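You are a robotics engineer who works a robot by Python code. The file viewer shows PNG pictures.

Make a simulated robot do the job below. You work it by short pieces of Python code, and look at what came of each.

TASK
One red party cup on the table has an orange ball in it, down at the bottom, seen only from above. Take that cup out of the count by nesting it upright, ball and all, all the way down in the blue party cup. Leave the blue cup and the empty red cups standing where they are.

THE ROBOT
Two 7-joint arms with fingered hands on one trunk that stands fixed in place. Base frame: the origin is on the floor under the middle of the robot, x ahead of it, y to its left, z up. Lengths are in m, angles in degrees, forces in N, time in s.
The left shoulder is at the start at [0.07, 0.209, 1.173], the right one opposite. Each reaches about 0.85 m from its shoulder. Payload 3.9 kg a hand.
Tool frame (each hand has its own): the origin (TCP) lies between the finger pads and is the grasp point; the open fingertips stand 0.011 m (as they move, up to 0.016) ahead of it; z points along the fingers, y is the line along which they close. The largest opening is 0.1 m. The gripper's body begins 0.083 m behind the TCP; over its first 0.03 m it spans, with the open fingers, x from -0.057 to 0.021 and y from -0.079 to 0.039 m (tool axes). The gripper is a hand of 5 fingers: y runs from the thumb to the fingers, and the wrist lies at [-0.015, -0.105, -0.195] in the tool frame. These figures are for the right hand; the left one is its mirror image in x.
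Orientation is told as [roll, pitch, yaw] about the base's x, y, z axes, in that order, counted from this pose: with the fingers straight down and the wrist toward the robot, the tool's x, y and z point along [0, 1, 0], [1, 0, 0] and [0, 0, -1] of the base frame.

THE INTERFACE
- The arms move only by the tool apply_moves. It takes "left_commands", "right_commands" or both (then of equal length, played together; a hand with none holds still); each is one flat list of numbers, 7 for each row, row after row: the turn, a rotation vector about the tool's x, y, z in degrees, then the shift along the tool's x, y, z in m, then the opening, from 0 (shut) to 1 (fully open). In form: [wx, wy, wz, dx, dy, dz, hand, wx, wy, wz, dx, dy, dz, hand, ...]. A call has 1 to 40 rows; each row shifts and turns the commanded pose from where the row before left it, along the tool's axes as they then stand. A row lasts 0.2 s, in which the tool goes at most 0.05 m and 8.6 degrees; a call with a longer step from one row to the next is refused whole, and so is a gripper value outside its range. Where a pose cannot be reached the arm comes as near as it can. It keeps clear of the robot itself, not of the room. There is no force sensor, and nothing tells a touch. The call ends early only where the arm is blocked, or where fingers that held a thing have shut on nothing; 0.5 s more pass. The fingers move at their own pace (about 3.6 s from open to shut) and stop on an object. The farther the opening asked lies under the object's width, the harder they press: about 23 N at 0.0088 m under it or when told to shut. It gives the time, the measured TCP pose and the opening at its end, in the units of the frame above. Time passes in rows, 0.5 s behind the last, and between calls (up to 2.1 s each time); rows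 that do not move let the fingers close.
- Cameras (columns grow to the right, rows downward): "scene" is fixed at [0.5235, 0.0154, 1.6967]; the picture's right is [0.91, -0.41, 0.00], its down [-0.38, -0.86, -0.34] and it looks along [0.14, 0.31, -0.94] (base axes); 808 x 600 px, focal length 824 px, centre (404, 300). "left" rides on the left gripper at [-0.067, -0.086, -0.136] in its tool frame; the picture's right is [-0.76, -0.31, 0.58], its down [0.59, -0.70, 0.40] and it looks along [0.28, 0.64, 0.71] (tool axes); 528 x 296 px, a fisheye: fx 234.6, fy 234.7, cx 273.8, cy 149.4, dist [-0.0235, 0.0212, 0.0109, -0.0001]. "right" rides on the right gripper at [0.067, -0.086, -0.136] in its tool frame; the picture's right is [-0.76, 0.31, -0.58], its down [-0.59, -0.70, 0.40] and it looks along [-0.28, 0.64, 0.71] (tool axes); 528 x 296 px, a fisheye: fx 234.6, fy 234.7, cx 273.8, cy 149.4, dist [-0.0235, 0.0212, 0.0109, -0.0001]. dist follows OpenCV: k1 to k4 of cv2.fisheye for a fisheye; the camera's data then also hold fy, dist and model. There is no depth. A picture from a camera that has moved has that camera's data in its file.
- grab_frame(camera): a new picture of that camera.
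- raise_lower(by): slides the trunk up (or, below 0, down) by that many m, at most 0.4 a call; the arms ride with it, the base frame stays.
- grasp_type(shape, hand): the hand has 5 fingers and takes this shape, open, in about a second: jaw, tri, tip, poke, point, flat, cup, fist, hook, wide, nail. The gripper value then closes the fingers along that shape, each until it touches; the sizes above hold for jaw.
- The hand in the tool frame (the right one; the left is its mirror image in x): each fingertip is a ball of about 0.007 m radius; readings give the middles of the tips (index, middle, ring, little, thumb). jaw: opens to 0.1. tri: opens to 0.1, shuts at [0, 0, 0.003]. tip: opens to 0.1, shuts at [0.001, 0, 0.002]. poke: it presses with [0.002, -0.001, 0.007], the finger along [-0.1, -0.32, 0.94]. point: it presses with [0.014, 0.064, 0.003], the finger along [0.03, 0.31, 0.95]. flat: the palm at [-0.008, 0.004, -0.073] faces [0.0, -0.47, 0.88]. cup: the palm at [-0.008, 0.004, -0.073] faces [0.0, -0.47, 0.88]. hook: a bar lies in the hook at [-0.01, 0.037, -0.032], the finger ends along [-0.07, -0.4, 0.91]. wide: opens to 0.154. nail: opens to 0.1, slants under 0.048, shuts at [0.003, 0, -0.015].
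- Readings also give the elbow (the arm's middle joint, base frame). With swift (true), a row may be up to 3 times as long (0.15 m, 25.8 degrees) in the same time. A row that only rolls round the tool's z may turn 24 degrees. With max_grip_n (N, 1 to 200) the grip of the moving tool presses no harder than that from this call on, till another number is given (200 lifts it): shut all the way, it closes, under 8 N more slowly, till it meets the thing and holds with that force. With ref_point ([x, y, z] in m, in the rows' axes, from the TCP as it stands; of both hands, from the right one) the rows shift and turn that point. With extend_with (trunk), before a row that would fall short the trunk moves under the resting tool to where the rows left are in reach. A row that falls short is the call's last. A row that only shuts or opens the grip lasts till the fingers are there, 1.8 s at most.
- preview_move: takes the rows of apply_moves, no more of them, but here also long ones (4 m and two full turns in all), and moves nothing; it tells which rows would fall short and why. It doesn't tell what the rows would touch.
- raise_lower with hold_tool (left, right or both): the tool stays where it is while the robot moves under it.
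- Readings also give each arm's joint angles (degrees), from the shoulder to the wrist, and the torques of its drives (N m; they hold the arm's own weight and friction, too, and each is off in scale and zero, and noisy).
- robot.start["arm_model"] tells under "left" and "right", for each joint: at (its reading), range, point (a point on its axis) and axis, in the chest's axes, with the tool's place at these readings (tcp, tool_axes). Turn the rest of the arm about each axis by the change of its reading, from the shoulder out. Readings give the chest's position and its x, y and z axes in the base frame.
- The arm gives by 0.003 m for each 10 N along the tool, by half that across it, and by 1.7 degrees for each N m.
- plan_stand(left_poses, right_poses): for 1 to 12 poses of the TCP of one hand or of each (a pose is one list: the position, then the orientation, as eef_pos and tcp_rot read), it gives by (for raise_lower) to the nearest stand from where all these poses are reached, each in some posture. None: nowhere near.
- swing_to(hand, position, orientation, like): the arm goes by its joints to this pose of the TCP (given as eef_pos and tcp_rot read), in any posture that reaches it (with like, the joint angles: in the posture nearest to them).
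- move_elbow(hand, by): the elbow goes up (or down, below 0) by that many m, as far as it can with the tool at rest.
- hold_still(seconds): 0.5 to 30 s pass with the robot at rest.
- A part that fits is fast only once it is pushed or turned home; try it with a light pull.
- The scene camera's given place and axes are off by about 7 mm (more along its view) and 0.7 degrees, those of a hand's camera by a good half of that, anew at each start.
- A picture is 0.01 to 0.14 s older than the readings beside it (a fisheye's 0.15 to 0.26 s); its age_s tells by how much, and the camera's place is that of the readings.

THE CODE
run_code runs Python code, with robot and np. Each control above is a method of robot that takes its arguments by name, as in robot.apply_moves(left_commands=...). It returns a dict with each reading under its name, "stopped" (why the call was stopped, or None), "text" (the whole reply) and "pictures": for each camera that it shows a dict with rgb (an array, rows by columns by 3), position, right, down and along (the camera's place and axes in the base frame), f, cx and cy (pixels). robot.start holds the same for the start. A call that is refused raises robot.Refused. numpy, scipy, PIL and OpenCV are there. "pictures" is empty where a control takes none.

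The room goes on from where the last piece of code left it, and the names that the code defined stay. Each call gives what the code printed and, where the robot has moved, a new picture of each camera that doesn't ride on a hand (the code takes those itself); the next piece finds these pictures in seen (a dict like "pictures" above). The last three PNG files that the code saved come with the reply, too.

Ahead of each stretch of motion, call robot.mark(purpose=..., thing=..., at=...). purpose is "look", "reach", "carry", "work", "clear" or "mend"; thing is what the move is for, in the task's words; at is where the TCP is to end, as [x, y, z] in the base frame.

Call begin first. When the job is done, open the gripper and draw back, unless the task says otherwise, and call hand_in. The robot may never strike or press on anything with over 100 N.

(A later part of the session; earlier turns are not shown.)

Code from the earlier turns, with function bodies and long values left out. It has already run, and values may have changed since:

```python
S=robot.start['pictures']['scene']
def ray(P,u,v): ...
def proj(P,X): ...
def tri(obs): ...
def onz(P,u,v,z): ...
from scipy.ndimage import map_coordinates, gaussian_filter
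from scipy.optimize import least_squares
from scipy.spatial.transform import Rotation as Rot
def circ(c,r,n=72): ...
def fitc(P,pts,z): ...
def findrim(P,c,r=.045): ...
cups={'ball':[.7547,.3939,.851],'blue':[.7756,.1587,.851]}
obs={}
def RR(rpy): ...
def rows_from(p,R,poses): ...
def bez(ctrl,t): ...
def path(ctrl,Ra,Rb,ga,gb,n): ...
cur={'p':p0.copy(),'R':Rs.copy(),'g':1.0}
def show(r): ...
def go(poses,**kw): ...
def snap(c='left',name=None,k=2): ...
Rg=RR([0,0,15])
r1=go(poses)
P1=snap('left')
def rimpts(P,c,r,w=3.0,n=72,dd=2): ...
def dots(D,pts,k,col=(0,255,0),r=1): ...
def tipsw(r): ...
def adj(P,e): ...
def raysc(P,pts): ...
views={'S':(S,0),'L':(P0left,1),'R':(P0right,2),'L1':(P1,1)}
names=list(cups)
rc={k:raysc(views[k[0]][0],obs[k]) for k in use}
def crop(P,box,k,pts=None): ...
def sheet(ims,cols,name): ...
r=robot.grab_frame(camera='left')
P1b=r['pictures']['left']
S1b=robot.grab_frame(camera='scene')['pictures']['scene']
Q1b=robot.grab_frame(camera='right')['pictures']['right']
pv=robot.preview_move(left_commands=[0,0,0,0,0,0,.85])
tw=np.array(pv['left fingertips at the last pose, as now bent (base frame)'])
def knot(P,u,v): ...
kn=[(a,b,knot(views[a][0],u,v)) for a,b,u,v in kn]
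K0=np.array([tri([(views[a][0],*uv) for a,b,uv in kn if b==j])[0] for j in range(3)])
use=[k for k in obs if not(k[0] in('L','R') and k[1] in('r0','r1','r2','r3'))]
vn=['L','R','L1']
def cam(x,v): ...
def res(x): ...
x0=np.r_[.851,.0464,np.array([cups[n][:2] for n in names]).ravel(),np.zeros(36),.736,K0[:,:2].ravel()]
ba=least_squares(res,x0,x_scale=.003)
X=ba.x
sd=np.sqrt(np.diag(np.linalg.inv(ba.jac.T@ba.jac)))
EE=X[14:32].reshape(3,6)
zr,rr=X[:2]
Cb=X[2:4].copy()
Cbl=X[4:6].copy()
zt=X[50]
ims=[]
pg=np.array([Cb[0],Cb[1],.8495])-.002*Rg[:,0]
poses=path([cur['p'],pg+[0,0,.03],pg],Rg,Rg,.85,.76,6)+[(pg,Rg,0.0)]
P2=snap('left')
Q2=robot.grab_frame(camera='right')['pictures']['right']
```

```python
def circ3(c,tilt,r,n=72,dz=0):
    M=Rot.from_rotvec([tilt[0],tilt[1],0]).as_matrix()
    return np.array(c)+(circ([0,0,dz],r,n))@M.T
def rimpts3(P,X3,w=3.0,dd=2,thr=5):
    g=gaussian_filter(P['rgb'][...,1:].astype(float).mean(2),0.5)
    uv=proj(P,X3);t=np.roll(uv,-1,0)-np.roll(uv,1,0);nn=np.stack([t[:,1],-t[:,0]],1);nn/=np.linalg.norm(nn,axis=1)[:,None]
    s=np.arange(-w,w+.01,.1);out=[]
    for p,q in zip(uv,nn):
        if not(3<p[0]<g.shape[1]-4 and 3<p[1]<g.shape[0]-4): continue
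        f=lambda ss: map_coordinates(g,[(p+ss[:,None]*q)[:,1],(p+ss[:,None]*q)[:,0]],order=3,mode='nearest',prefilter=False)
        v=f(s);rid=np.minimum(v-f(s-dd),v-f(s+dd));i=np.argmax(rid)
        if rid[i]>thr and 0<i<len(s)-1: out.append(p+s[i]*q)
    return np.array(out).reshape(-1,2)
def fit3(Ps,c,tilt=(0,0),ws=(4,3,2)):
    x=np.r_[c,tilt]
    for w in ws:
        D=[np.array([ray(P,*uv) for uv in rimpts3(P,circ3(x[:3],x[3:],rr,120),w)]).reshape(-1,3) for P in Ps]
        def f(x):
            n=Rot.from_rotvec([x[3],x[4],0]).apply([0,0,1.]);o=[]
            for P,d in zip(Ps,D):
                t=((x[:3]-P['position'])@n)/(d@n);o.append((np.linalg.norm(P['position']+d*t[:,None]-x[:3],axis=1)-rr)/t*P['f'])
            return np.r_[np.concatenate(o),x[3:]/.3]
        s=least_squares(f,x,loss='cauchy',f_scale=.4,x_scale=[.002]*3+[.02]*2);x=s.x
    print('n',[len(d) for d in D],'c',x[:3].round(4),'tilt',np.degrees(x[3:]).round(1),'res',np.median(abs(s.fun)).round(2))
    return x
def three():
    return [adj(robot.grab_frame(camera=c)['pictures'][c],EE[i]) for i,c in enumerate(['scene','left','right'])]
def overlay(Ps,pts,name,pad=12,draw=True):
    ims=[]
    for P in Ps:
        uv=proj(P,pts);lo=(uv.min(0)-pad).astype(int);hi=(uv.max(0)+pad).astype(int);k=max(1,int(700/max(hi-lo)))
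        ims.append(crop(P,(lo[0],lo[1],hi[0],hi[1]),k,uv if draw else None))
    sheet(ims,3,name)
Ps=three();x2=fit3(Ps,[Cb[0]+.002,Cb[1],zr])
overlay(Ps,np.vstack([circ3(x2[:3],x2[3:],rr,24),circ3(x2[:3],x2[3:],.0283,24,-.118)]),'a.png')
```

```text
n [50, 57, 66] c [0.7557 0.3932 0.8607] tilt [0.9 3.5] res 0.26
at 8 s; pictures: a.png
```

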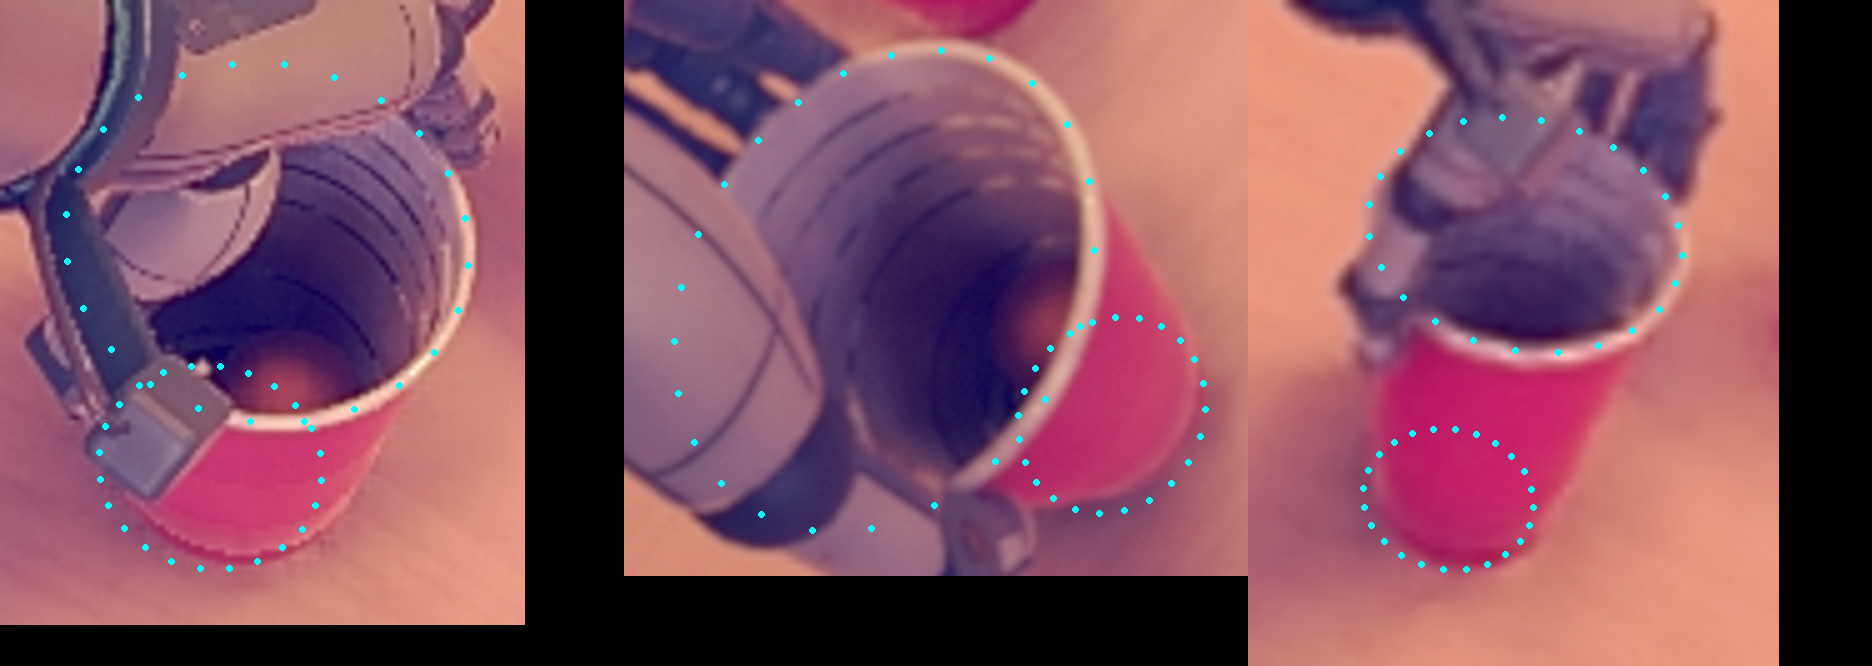

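```python
Rb=RR([0,0,-5])
off=Rg.T@(np.array([.755,.394,.858])-pg)
pa=np.array([Cbl[0],Cbl[1],0])-Rb@off;pa[2]=.99
print(off,pa)
robot.mark(purpose='carry',thing='red party cup with the orange ball, into the blue party cup',at=[float(pa[0]),float(pa[1]),.87])
poses=path([pg,pg+[0,0,.12],pg+[0,-.02,.2],pa+[0,0,.06],pa],Rg,Rb,0,0,20)
print(np.array([p[0] for p in poses]).round(3))
r3=go(poses,max_grip_n=4)
P3=snap('left');Q3=snap('right')
```

```text
[ 0.00116856  0.00213093 -0.0085    ] [0.77242636 0.15913225 0.99      ]
[[0.753 0.392 0.852]
 [0.753 0.392 0.858]
 [0.753 0.392 0.87 ]
 [0.753 0.391 0.885]
 [0.753 0.39  0.903]
 [0.754 0.386 0.925]
 [0.754 0.378 0.948]
 [0.755 0.365 0.971]
 [0.756 0.347 0.992]
 [0.758 0.323 1.008]
 [0.761 0.297 1.019]
 [0.763 0.269 1.025]
 [0.765 0.243 1.028]
 [0.767 0.219 1.027]
 [0.769 0.197 1.023]
 [0.771 0.18  1.016]
 [0.772 0.167 1.008]
 [0.772 0.161 0.999]
 [0.772 0.159 0.992]
 [0.772 0.159 0.99 ]]
stopped None
t 12.3
left_eef_pos [0.7725, 0.1603, 0.9897]
left_tcp_rot [0.4, 0.0, -5.1]
left_opening 0.0842
left_fingertips [[-0.0066, 0.0517, 0.0013], [0.011, 0.0461, 0.004], [0.0289, 0.045, 0.0001], [0.0437, 0.0441, -0.016], [-0.0004, -0.0486, 0.0034]]
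left_joint angles [108.6, -20.3, -44.1, 45.9, -127.4, 49.6, 139.7]
left_joint torques [21.56, 0.84, -4.31, -5.73, 0.22, -0.43, -0.05]
left_elbow [0.3397, 0.1281, 1.2405]
chest position [-0.001, 0.0003, 1.1737]
at 12 s; pictures: scene, left.png, right.png
```

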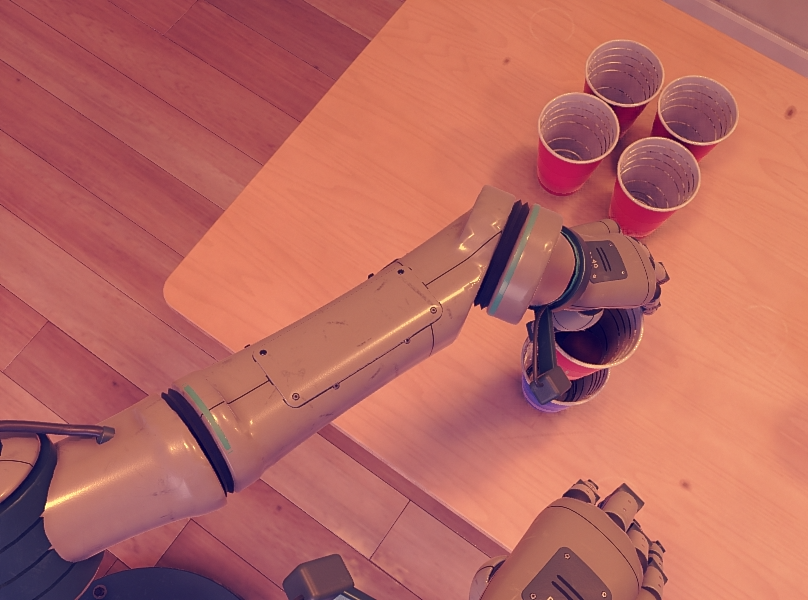

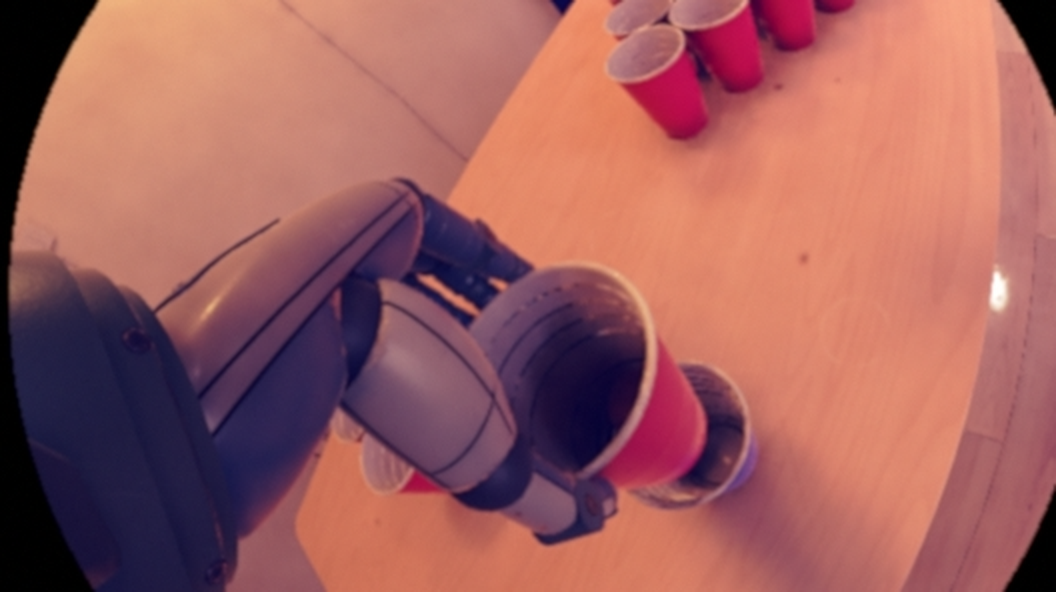

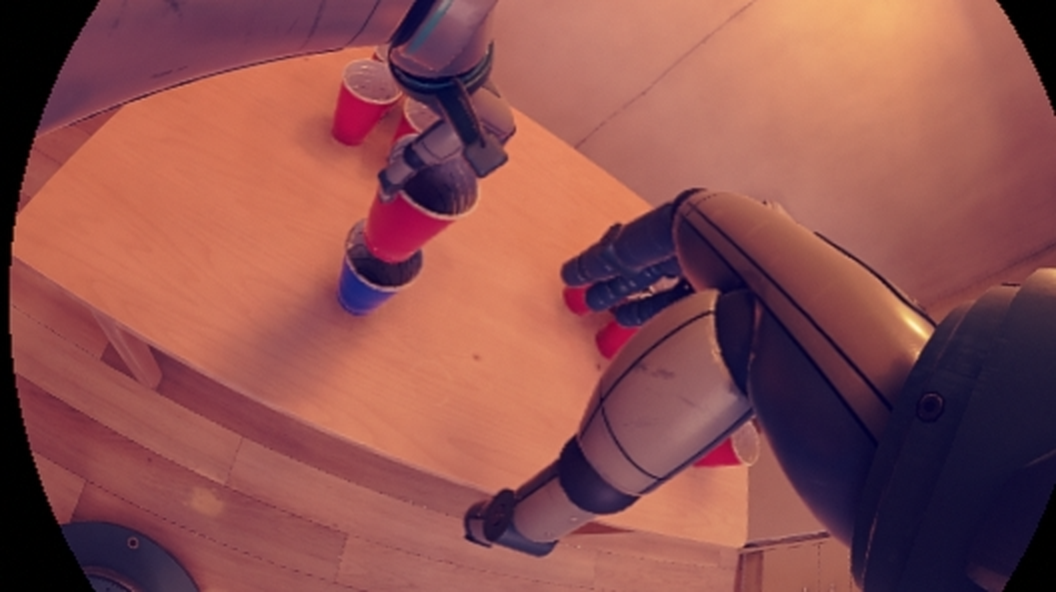

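```python
Ps=three();x3=fit3(Ps,[Cbl[0],Cbl[1],.998])
xb=fit3(Ps,[Cbl[0],Cbl[1],zr])
overlay(Ps,np.vstack([circ3(x3[:3],x3[3:],rr,24),circ3(x3[:3],[0,0],.0283,24,-.117),circ3([*Cbl,zr],[0,0],rr,24)]),'a.png')
crop(Ps[2],(160,55,265,165),9).save('b.png')
```

```text
n [40, 37, 65] c [0.7733 0.1595 0.9993] tilt [-1.1  2.9] res 0.29
n [51, 48, 54] c [0.7773 0.1601 0.8458] tilt [-3.6  3.6] res 0.31
at 12 s; pictures: b.png
```

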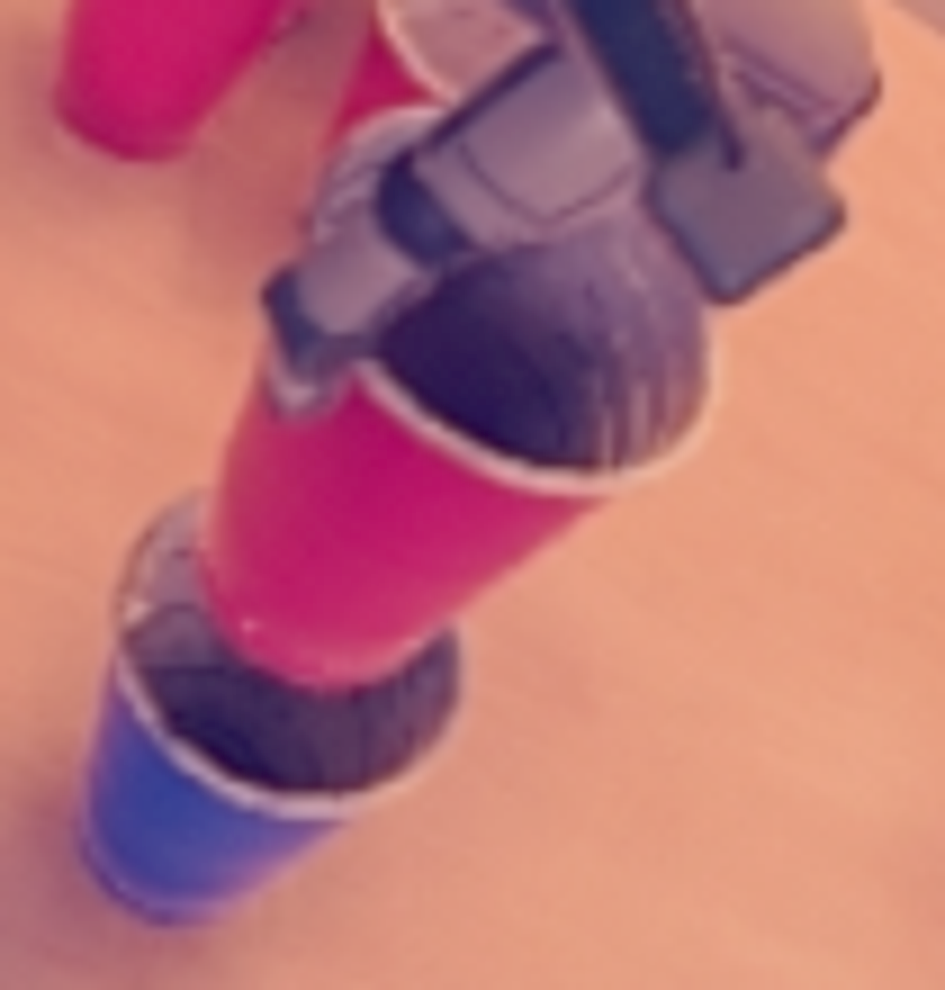

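View /workdir/runs/start0/a.png

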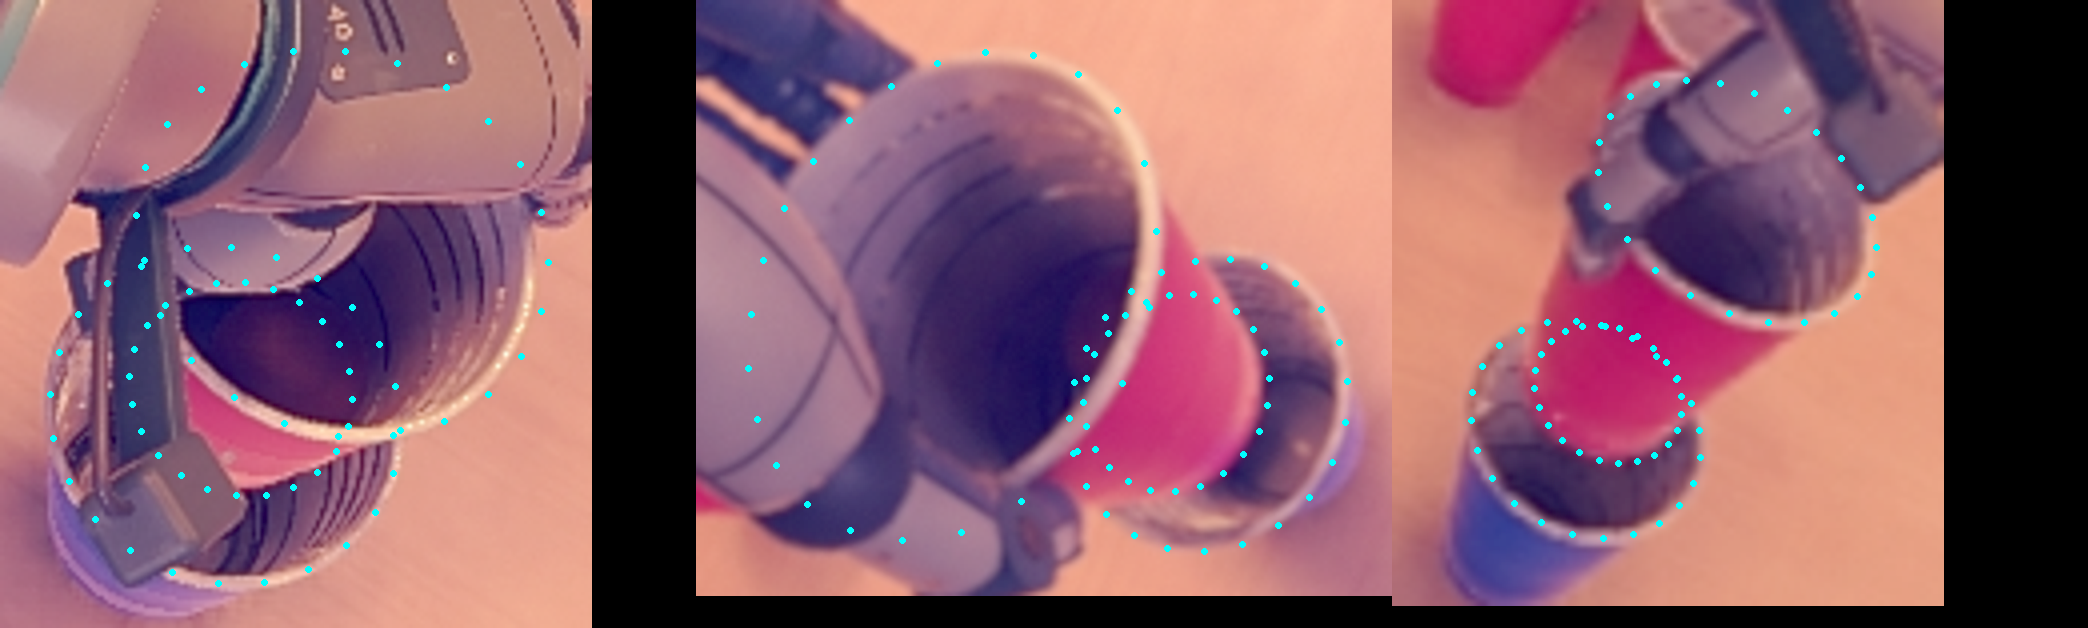

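```python
def arc(c,tilt,r,a0,a1,n=50,dz=0):
    a=np.radians(np.linspace(a0,a1,n));M=Rot.from_rotvec([tilt[0],tilt[1],0]).as_matrix()
    return np.array(c)+np.stack([r*np.cos(a),r*np.sin(a),0*a+dz],1)@M.T
def fit3a(Ps,arcs,c,tilt=(0,0),ws=(5,3,2),st=.02):
    x=np.r_[c,tilt]
    for w in ws:
        U=[np.vstack([rimpts3(P,arc(x[:3],x[3:],rr,a0,a1,int((a1-a0)/3)),w,dd=3,thr=4)[1:-1] for a0,a1 in A]) for P,A in zip(Ps,arcs)]
        D=[np.array([ray(P,*uv) for uv in u]).reshape(-1,3) for P,u in zip(Ps,U)]
        def f(x):
            n=Rot.from_rotvec([x[3],x[4],0]).apply([0,0,1.]);o=[]
            for P,d in zip(Ps,D):
                t=((x[:3]-P['position'])@n)/(d@n);o.append((np.linalg.norm(P['position']+d*t[:,None]-x[:3],axis=1)-rr)/t*P['f'])
            return np.r_[np.concatenate(o),x[3:]/st]
        s=least_squares(f,x,loss='soft_l1',f_scale=1,x_scale=[.002]*3+[.02]*2);x=s.x
    print('n',[len(d) for d in D],'c',x[:3].round(4),'tilt',np.degrees(x[3:]).round(1),'res',np.median(abs(s.fun)).round(2))
    return x
x3=fit3a(Ps,[[(-155,-30)],[(-160,0)],[(-160,-60),(110,145)]],[.772,.16,.997])
xb=fit3a(Ps,[[(-130,-45),(130,170)],[(-170,-10)],[(110,300)]],[*Cbl,zr],st=.001)
overlay(Ps,np.vstack([circ3(x3[:3],x3[3:],rr,24),circ3(x3[:3],x3[3:],.0283,24,-.117),circ3([*Cbl,zr],[0,0],rr,24)]),'d.png')
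```

```text
n [26, 36, 30] c [0.7726 0.1596 0.999 ] tilt [-2.9  3.5] res 0.33
n [29, 39, 44] c [0.7778 0.1598 0.851 ] tilt [-0. -0.] res 0.36
at 12 s; pictures: none, as the robot has not moved
```

View /workdir/runs/start0/d.png

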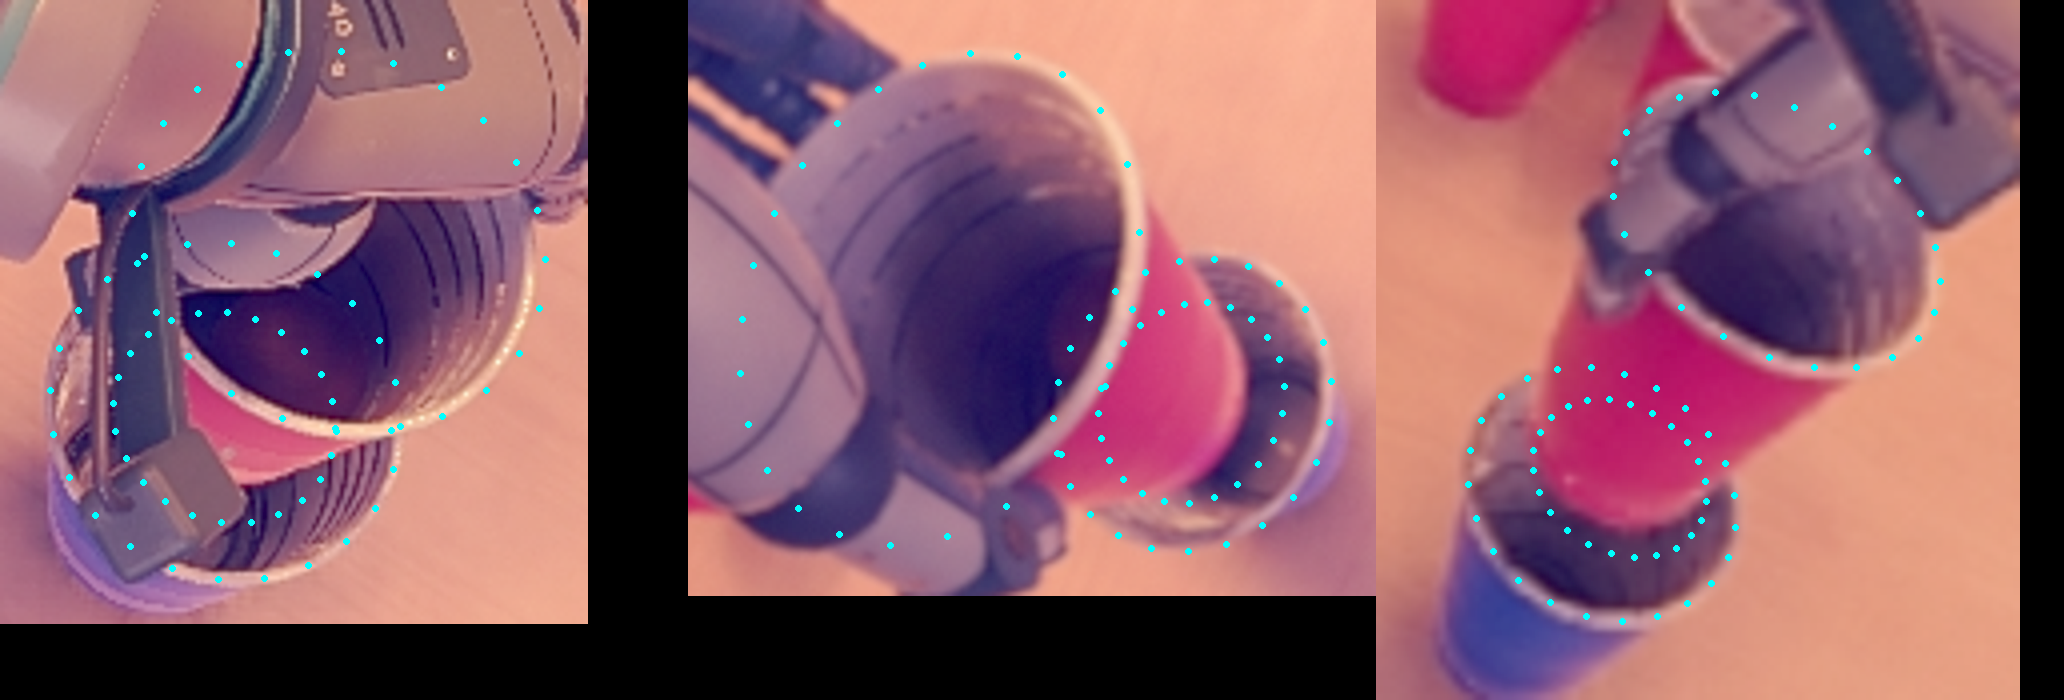

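```python
pb=pa+[.004,-.001,0];pb[2]=.882
robot.mark(purpose='carry',thing='red party cup with the orange ball, into the blue party cup',at=[float(pb[0]),float(pb[1]),.868])
r4=go(path([pa,[pb[0],pb[1],.97],pb],Rb,Rb,0,0,9),max_grip_n=4)
Ps=three()
overlay(Ps,np.vstack([circ3([*Cbl,.89],[0,0],rr,24),circ3([*Cbl,zr],[0,0],rr,24),circ3([*Cbl,zt],[0,0],.028,24)]),'e.png',draw=False)
crop(Ps[2],(160,80,245,165),11).save('b.png');crop(Ps[1],(220,110,380,280),6).save('c.png')
```

```text
stopped None
t 14.4
left_eef_pos [0.7746, 0.1579, 0.8813]
left_tcp_rot [0.3, 0.1, -5.1]
left_opening 0.0842
left_fingertips [[-0.0066, 0.0517, 0.0013], [0.011, 0.0461, 0.004], [0.0289, 0.045, 0.0001], [0.0437, 0.0441, -0.016], [-0.0004, -0.0486, 0.0034]]
left_joint angles [95.2, -17.4, -44.8, 38.2, -122.9, 40.0, 142.4]
left_joint torques [21.79, 0.36, -4.12, -5.85, 0.04, -0.46, 0.07]
left_elbow [0.3532, 0.14, 1.1807]
chest position [-0.001, 0.0003, 1.1736]
at 14 s; pictures: scene, e.png, b.png, c.png
```

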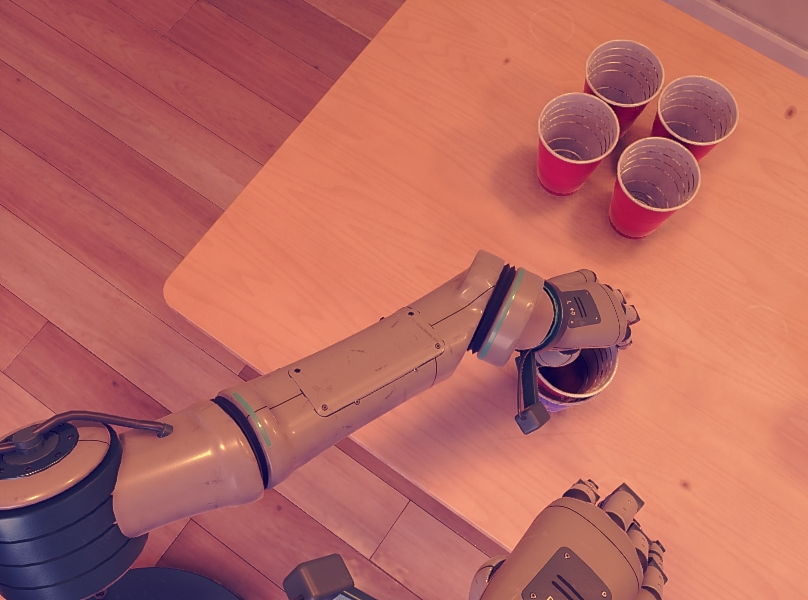

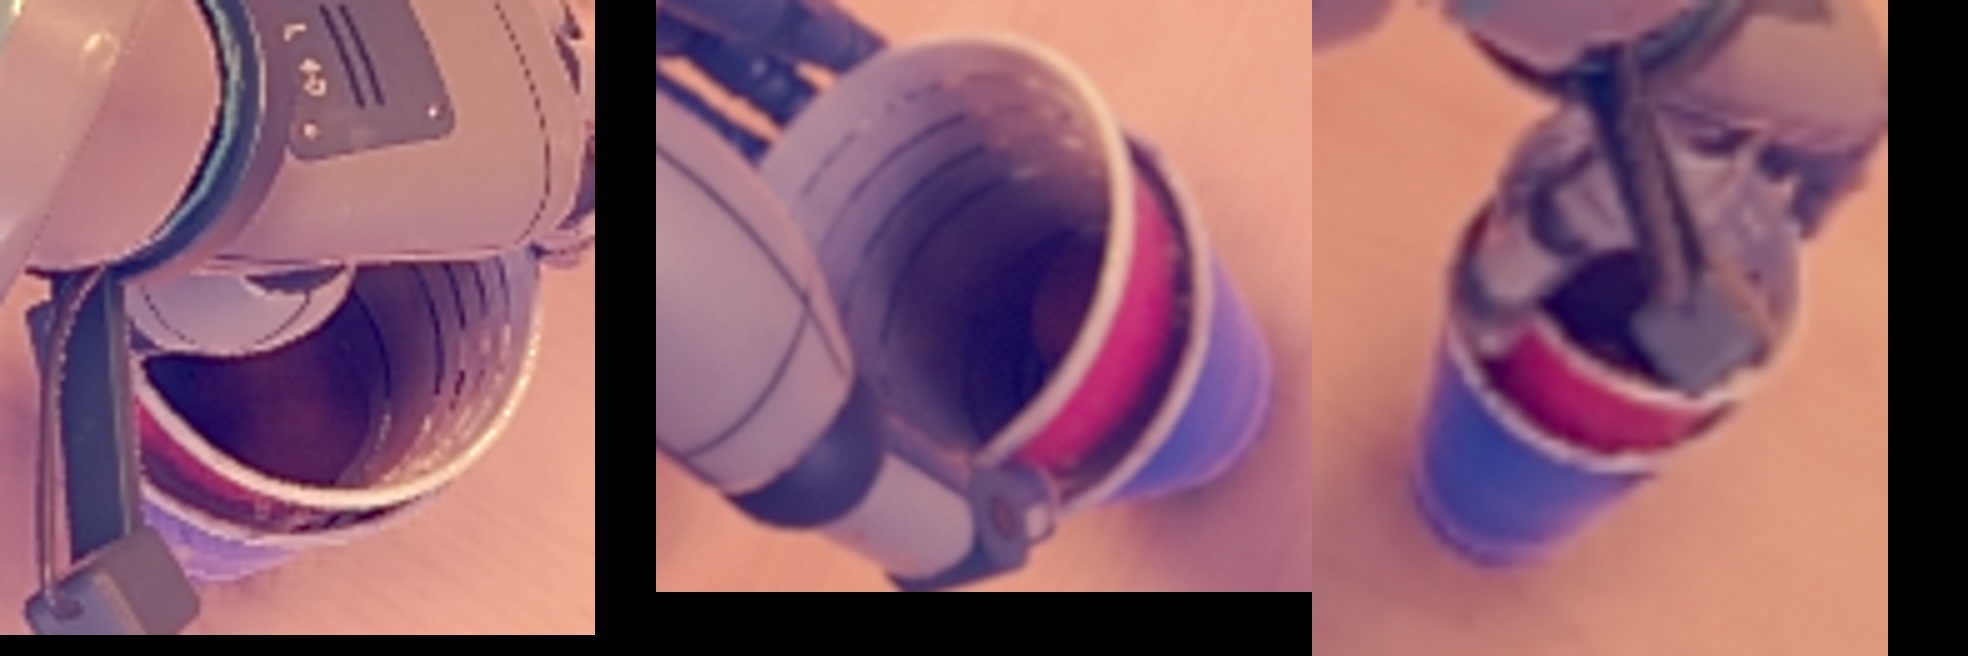

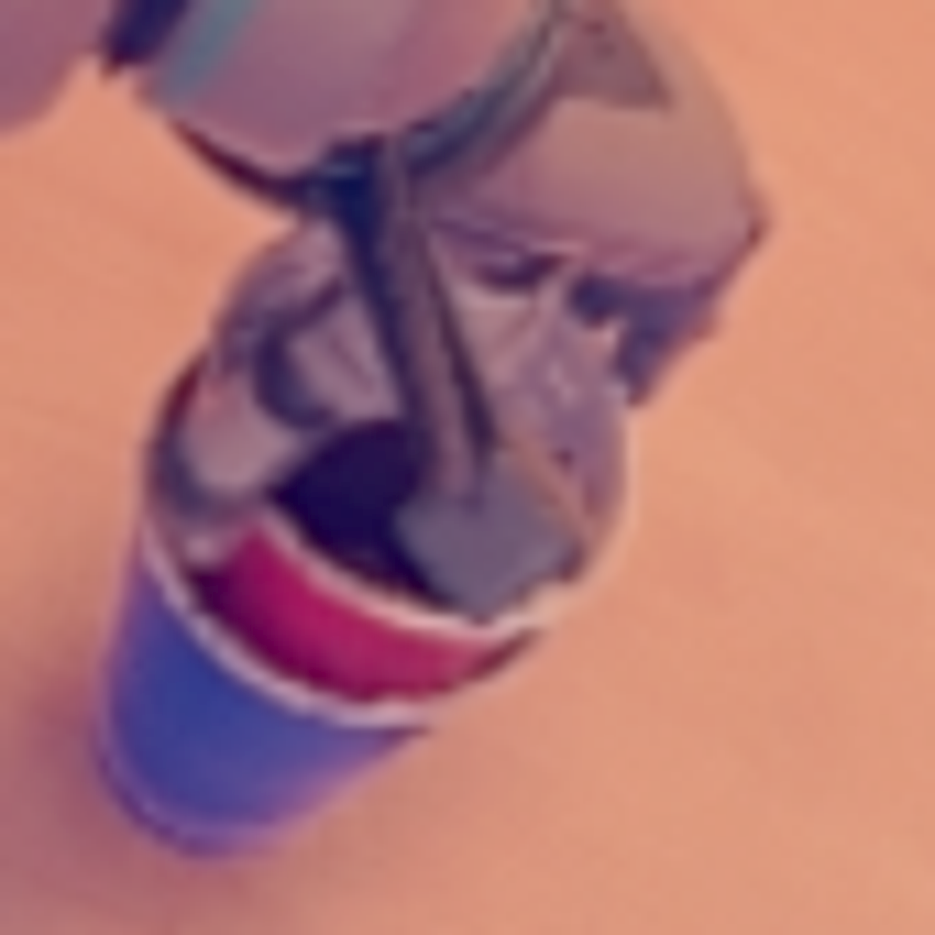

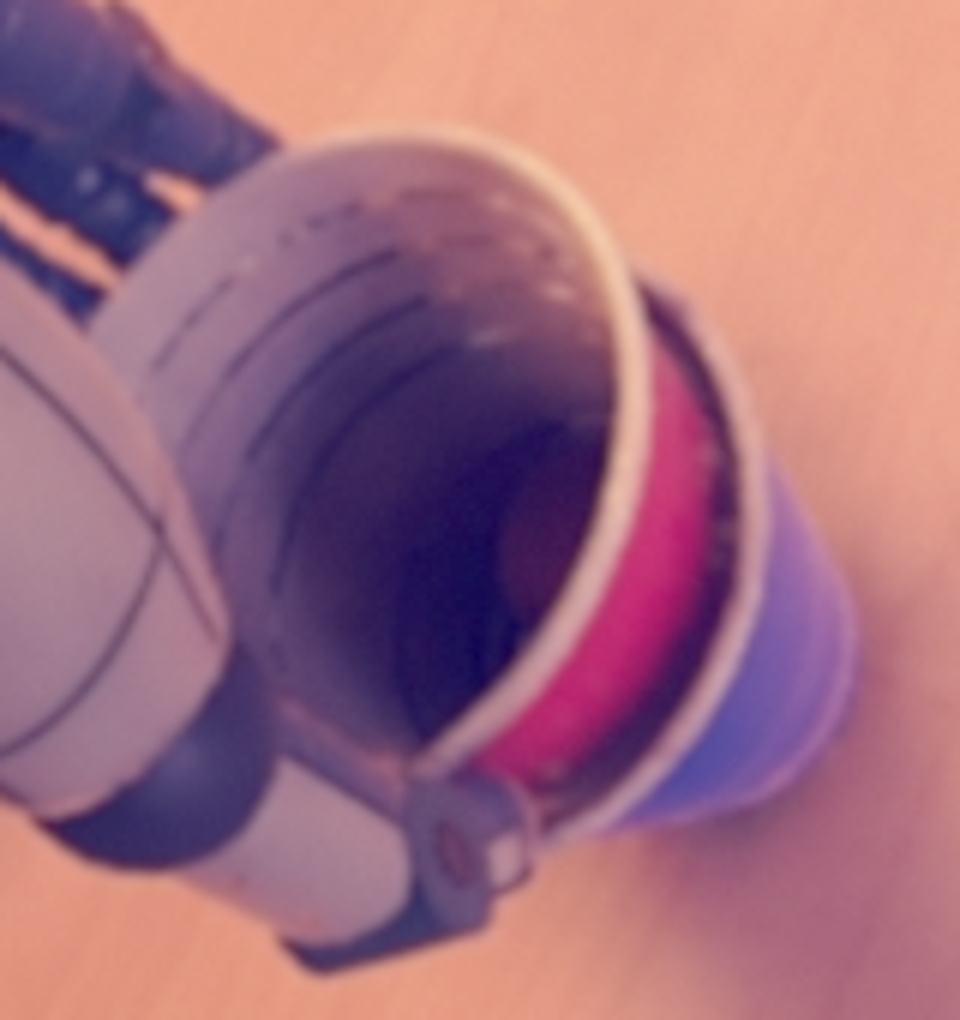

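```python
x4=fit3a(Ps,[[(-155,-30)],[(-160,0)],[(-165,-110),(110,140)]],[.776,.16,.888],st=.001)
xb=fit3a(Ps,[[(-150,-90)],[(-160,-50)],[(175,270)]],[*Cbl,zr],st=.001)
pc=pb.copy();pc[2]=.870
robot.mark(purpose='carry',thing='red party cup with the orange ball, into the blue party cup',at=pc.tolist())
r5=go(path([pb,pc],Rb,Rb,0,0,3),max_grip_n=4)
Ps5=three()
robot.mark(purpose='clear',thing='red party cup nested in the blue party cup',at=pc.tolist())
r6=go([(pc,Rb,.78)])
Ps=three()
pts=np.vstack([circ3([*Cbl,.89],[0,0],rr,24),circ3([*Cbl,zr],[0,0],rr,24),circ3([*Cbl,zt],[0,0],.028,24)])
overlay(Ps5,pts,'e.png',draw=False);overlay(Ps,pts,'f.png',draw=False);crop(Ps[1],(220,110,380,290),6).save('c.png')
```

```text
n [37, 15, 16] c [0.7738 0.1592 0.8965] tilt [0. 0.] res 0.56
n [18, 18, 24] c [0.7768 0.1586 0.8515] tilt [0. 0.] res 0.4
stopped None
t 15.3
left_eef_pos [0.7752, 0.16, 0.8676]
left_tcp_rot [0.3, 0.1, -5.1]
left_opening 0.0841
left_fingertips [[-0.0066, 0.0517, 0.0013], [0.0096, 0.0463, 0.0035], [0.0289, 0.045, 0.0001], [0.0437, 0.0441, -0.016], [-0.0004, -0.0486, 0.0034]]
left_joint angles [93.3, -16.7, -45.3, 36.2, -122.8, 39.2, 143.2]
left_joint torques [22.14, 0.16, -3.79, -5.74, 0.17, -0.52, 0.07]
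left_elbow [0.3515, 0.1467, 1.1696]
chest position [-0.0009, 0.0003, 1.1736]
stopped None
t 16.4
left_eef_pos [0.7753, 0.1599, 0.8681]
left_tcp_rot [0.3, 0.0, -5.1]
left_opening 0.1198
left_fingertips [[-0.0058, 0.0664, -0.0057], [0.0101, 0.0668, -0.0026], [0.0287, 0.0682, -0.0058], [0.0431, 0.0614, -0.027], [0.0012, -0.0681, -0.0023]]
left_joint angles [93.3, -16.7, -45.2, 36.3, -122.8, 39.2, 143.2]
left_joint torques [22.39, -0.18, -3.78, -5.51, 0.09, -0.44, 0.02]
left_elbow [0.3515, 0.1467, 1.1696]
chest position [-0.001, 0.0003, 1.1736]
at 16 s; pictures: scene, c.png
```

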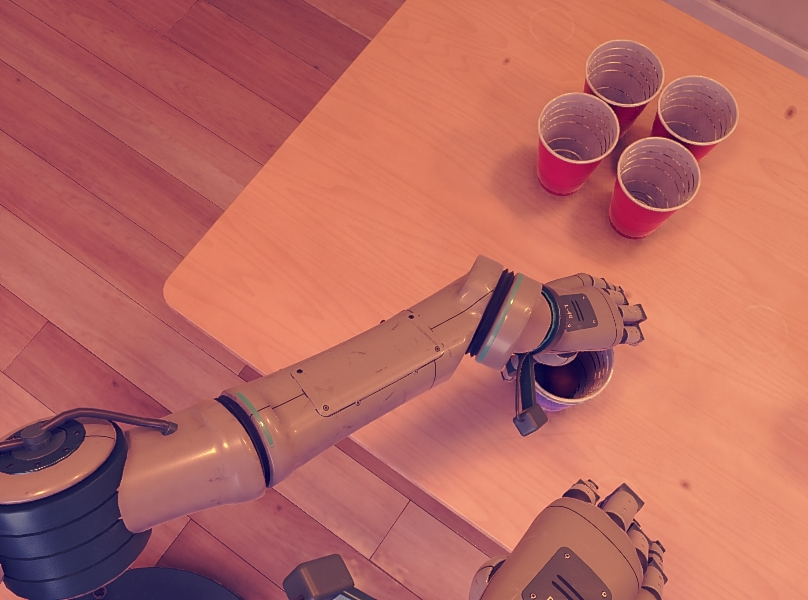

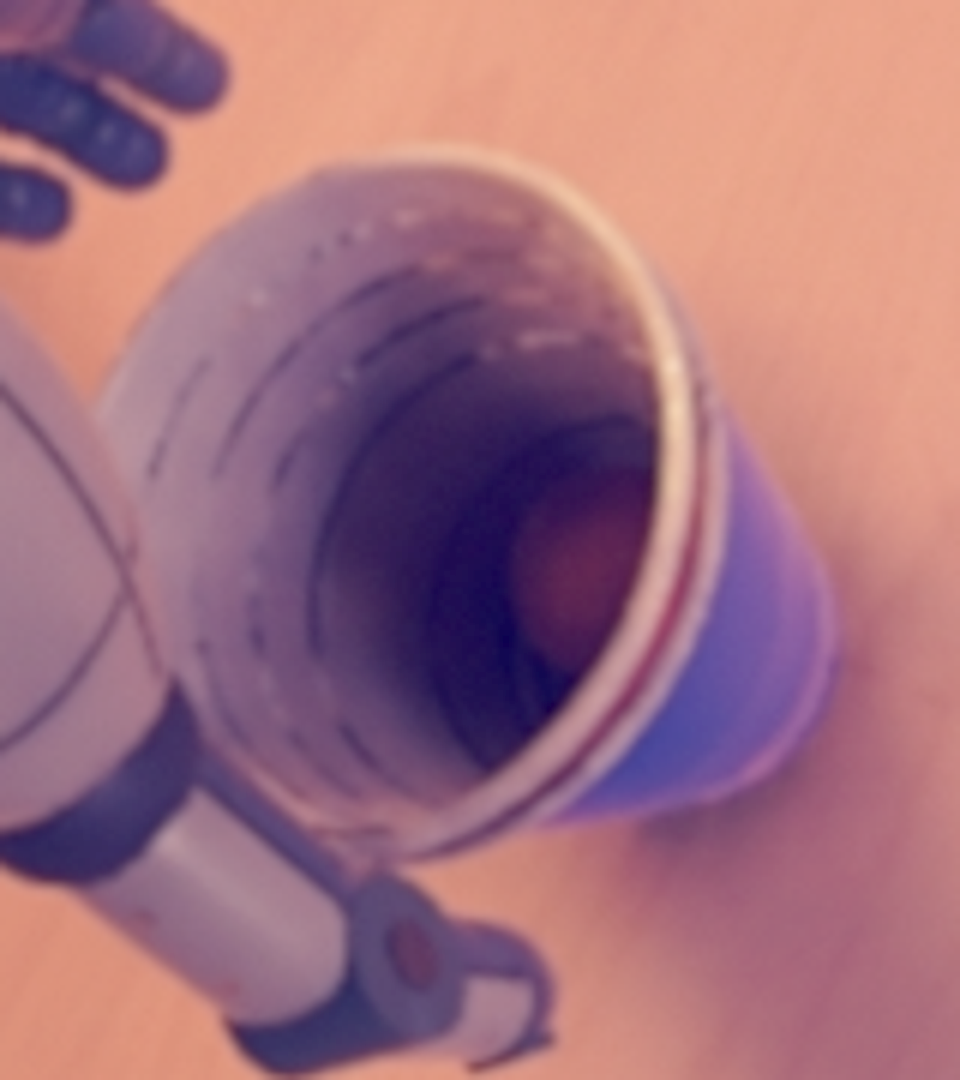

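```python
Ps=three()
def prof(P,c,ang):
    zs=np.arange(.835,.90,.0002);a=np.radians(ang);g=P['rgb'][...,1].astype(float);v=0
    for da in (-.04,0,.04):
        uv=proj(P,np.stack([0*zs+c[0]+rr*np.cos(a+da),0*zs+c[1]+rr*np.sin(a+da),zs],1));v=v+map_coordinates(g,[uv[:,1],uv[:,0]],order=3)/3
    from scipy.signal import find_peaks
    i,_=find_peaks(v,prominence=8);return zs[i].round(4)
for nm,PP in [('before',Ps5),('after',Ps)]:
  for j,angs in [(0,(-150,-130,-110)),(1,(-160,-140,-120,-100,-80)),(2,(-180,-160,-140,-120))]:
    print(nm,j,[list(prof(PP[j],Cbl,a)) for a in angs])
overlay(Ps5,pts,'e2.png',draw=False);overlay(Ps,pts,'f2.png',draw=False)
crop(Ps[2],(160,90,235,165),12).save('b.png')
```

```text
before 0 [[np.float64(0.8546), np.float64(0.8872)], [np.float64(0.855), np.float64(0.8844)], [np.float64(0.8422), np.float64(0.8542), np.float64(0.8816)]]
before 1 [[np.float64(0.862), np.float64(0.8934)], [np.float64(0.8602), np.float64(0.8884)], [np.float64(0.8588), np.float64(0.8846)], [np.float64(0.854), np.float64(0.8794)], [np.float64(0.8662), np.float64(0.8936)]]
before 2 [[np.float64(0.8534), np.float64(0.8652)], [np.float64(0.8546), np.float64(0.8878)], [np.float64(0.8552), np.float64(0.8858)], [np.float64(0.8544)]]
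after 0 [[np.float64(0.8576), np.float64(0.8698)], [np.float64(0.857), np.float64(0.8688)], [np.float64(0.842), np.float64(0.8534), np.float64(0.8684), np.float64(0.8932)]]
after 1 [[np.float64(0.8668), np.float64(0.8782)], [np.float64(0.8636), np.float64(0.875)], [np.float64(0.8614), np.float64(0.8736)], [np.float64(0.8688)], [np.float64(0.8538), np.float64(0.889)]]
after 2 [[np.float64(0.8566), np.float64(0.8698)], [np.float64(0.857), np.float64(0.8704)], [np.float64(0.858), np.float64(0.8684)], [np.float64(0.8542), np.float64(0.8688)]]
at 16 s; pictures: b.png
```

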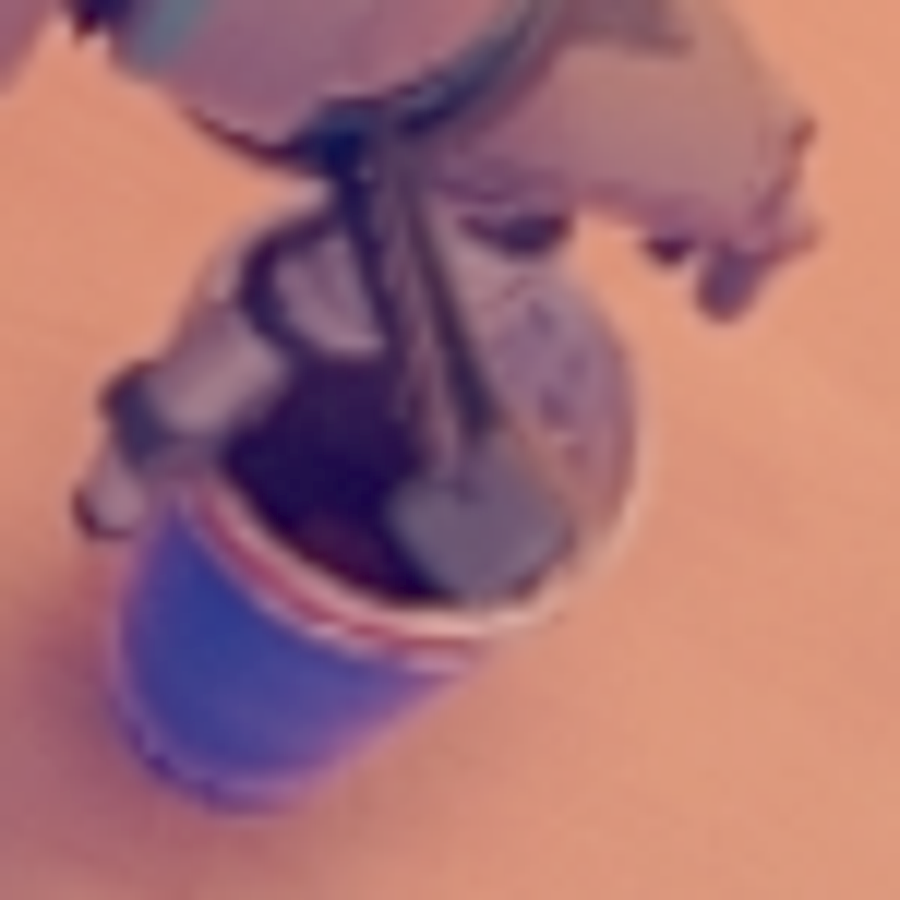

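View /workdir/runs/start0/f.png

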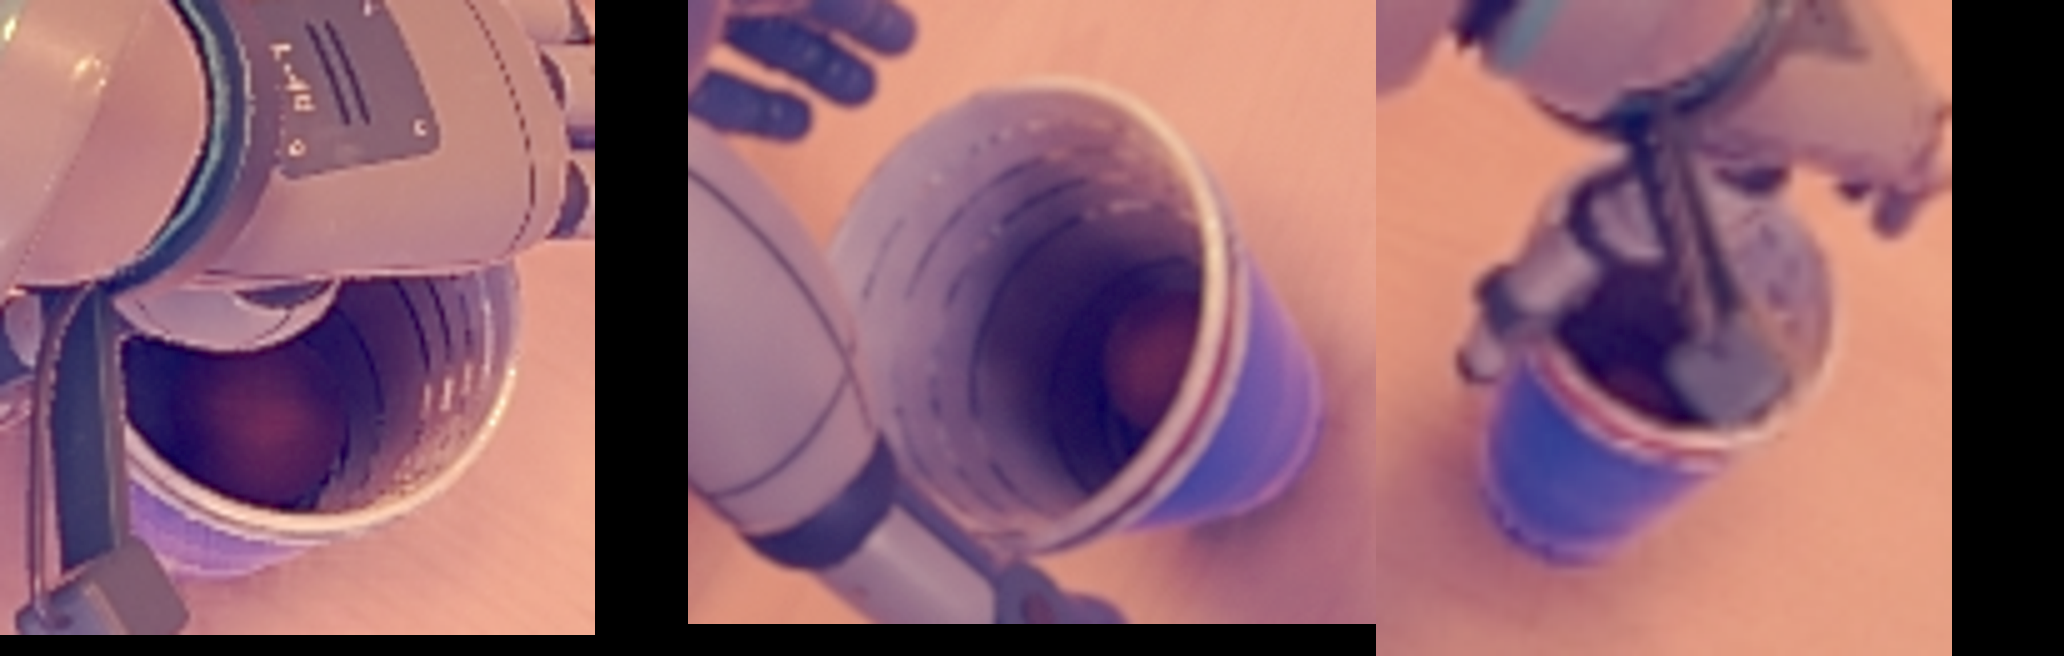

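```python
Q=cam(X,'S')
from scipy.signal import find_peaks
zs=np.arange(zt,zr+.005,.0002)
for ang in (55,62,70):
    a=np.radians(ang);rs=np.interp(zs,[zt,zr],[.029,.0448])
    uv=proj(Q,np.stack([Cb[0]+rs*np.cos(a),Cb[1]+rs*np.sin(a),zs],1));v=map_coordinates(S['rgb'][...,1].astype(float),[uv[:,1],uv[:,0]],order=3)
    i,_=find_peaks(v,prominence=12);print(ang,((zs[i]-zt)*1000).round(1))
sheet([crop(P1,(235,50,345,150),7),crop(P1,(440,35,528,170),5),crop(P2,(215,20,325,135),6),crop(P2,(440,0,528,150),5)],2,'g.png')
```

```text
55 [ 15.6  39.4  70.4  84.2  96.  108.  122. ]
62 [ 16.8  40.4  71.2 121.8]
70 [ 16.8  40.4  71.2  85.  121.6]
at 16 s; pictures: g.png
```

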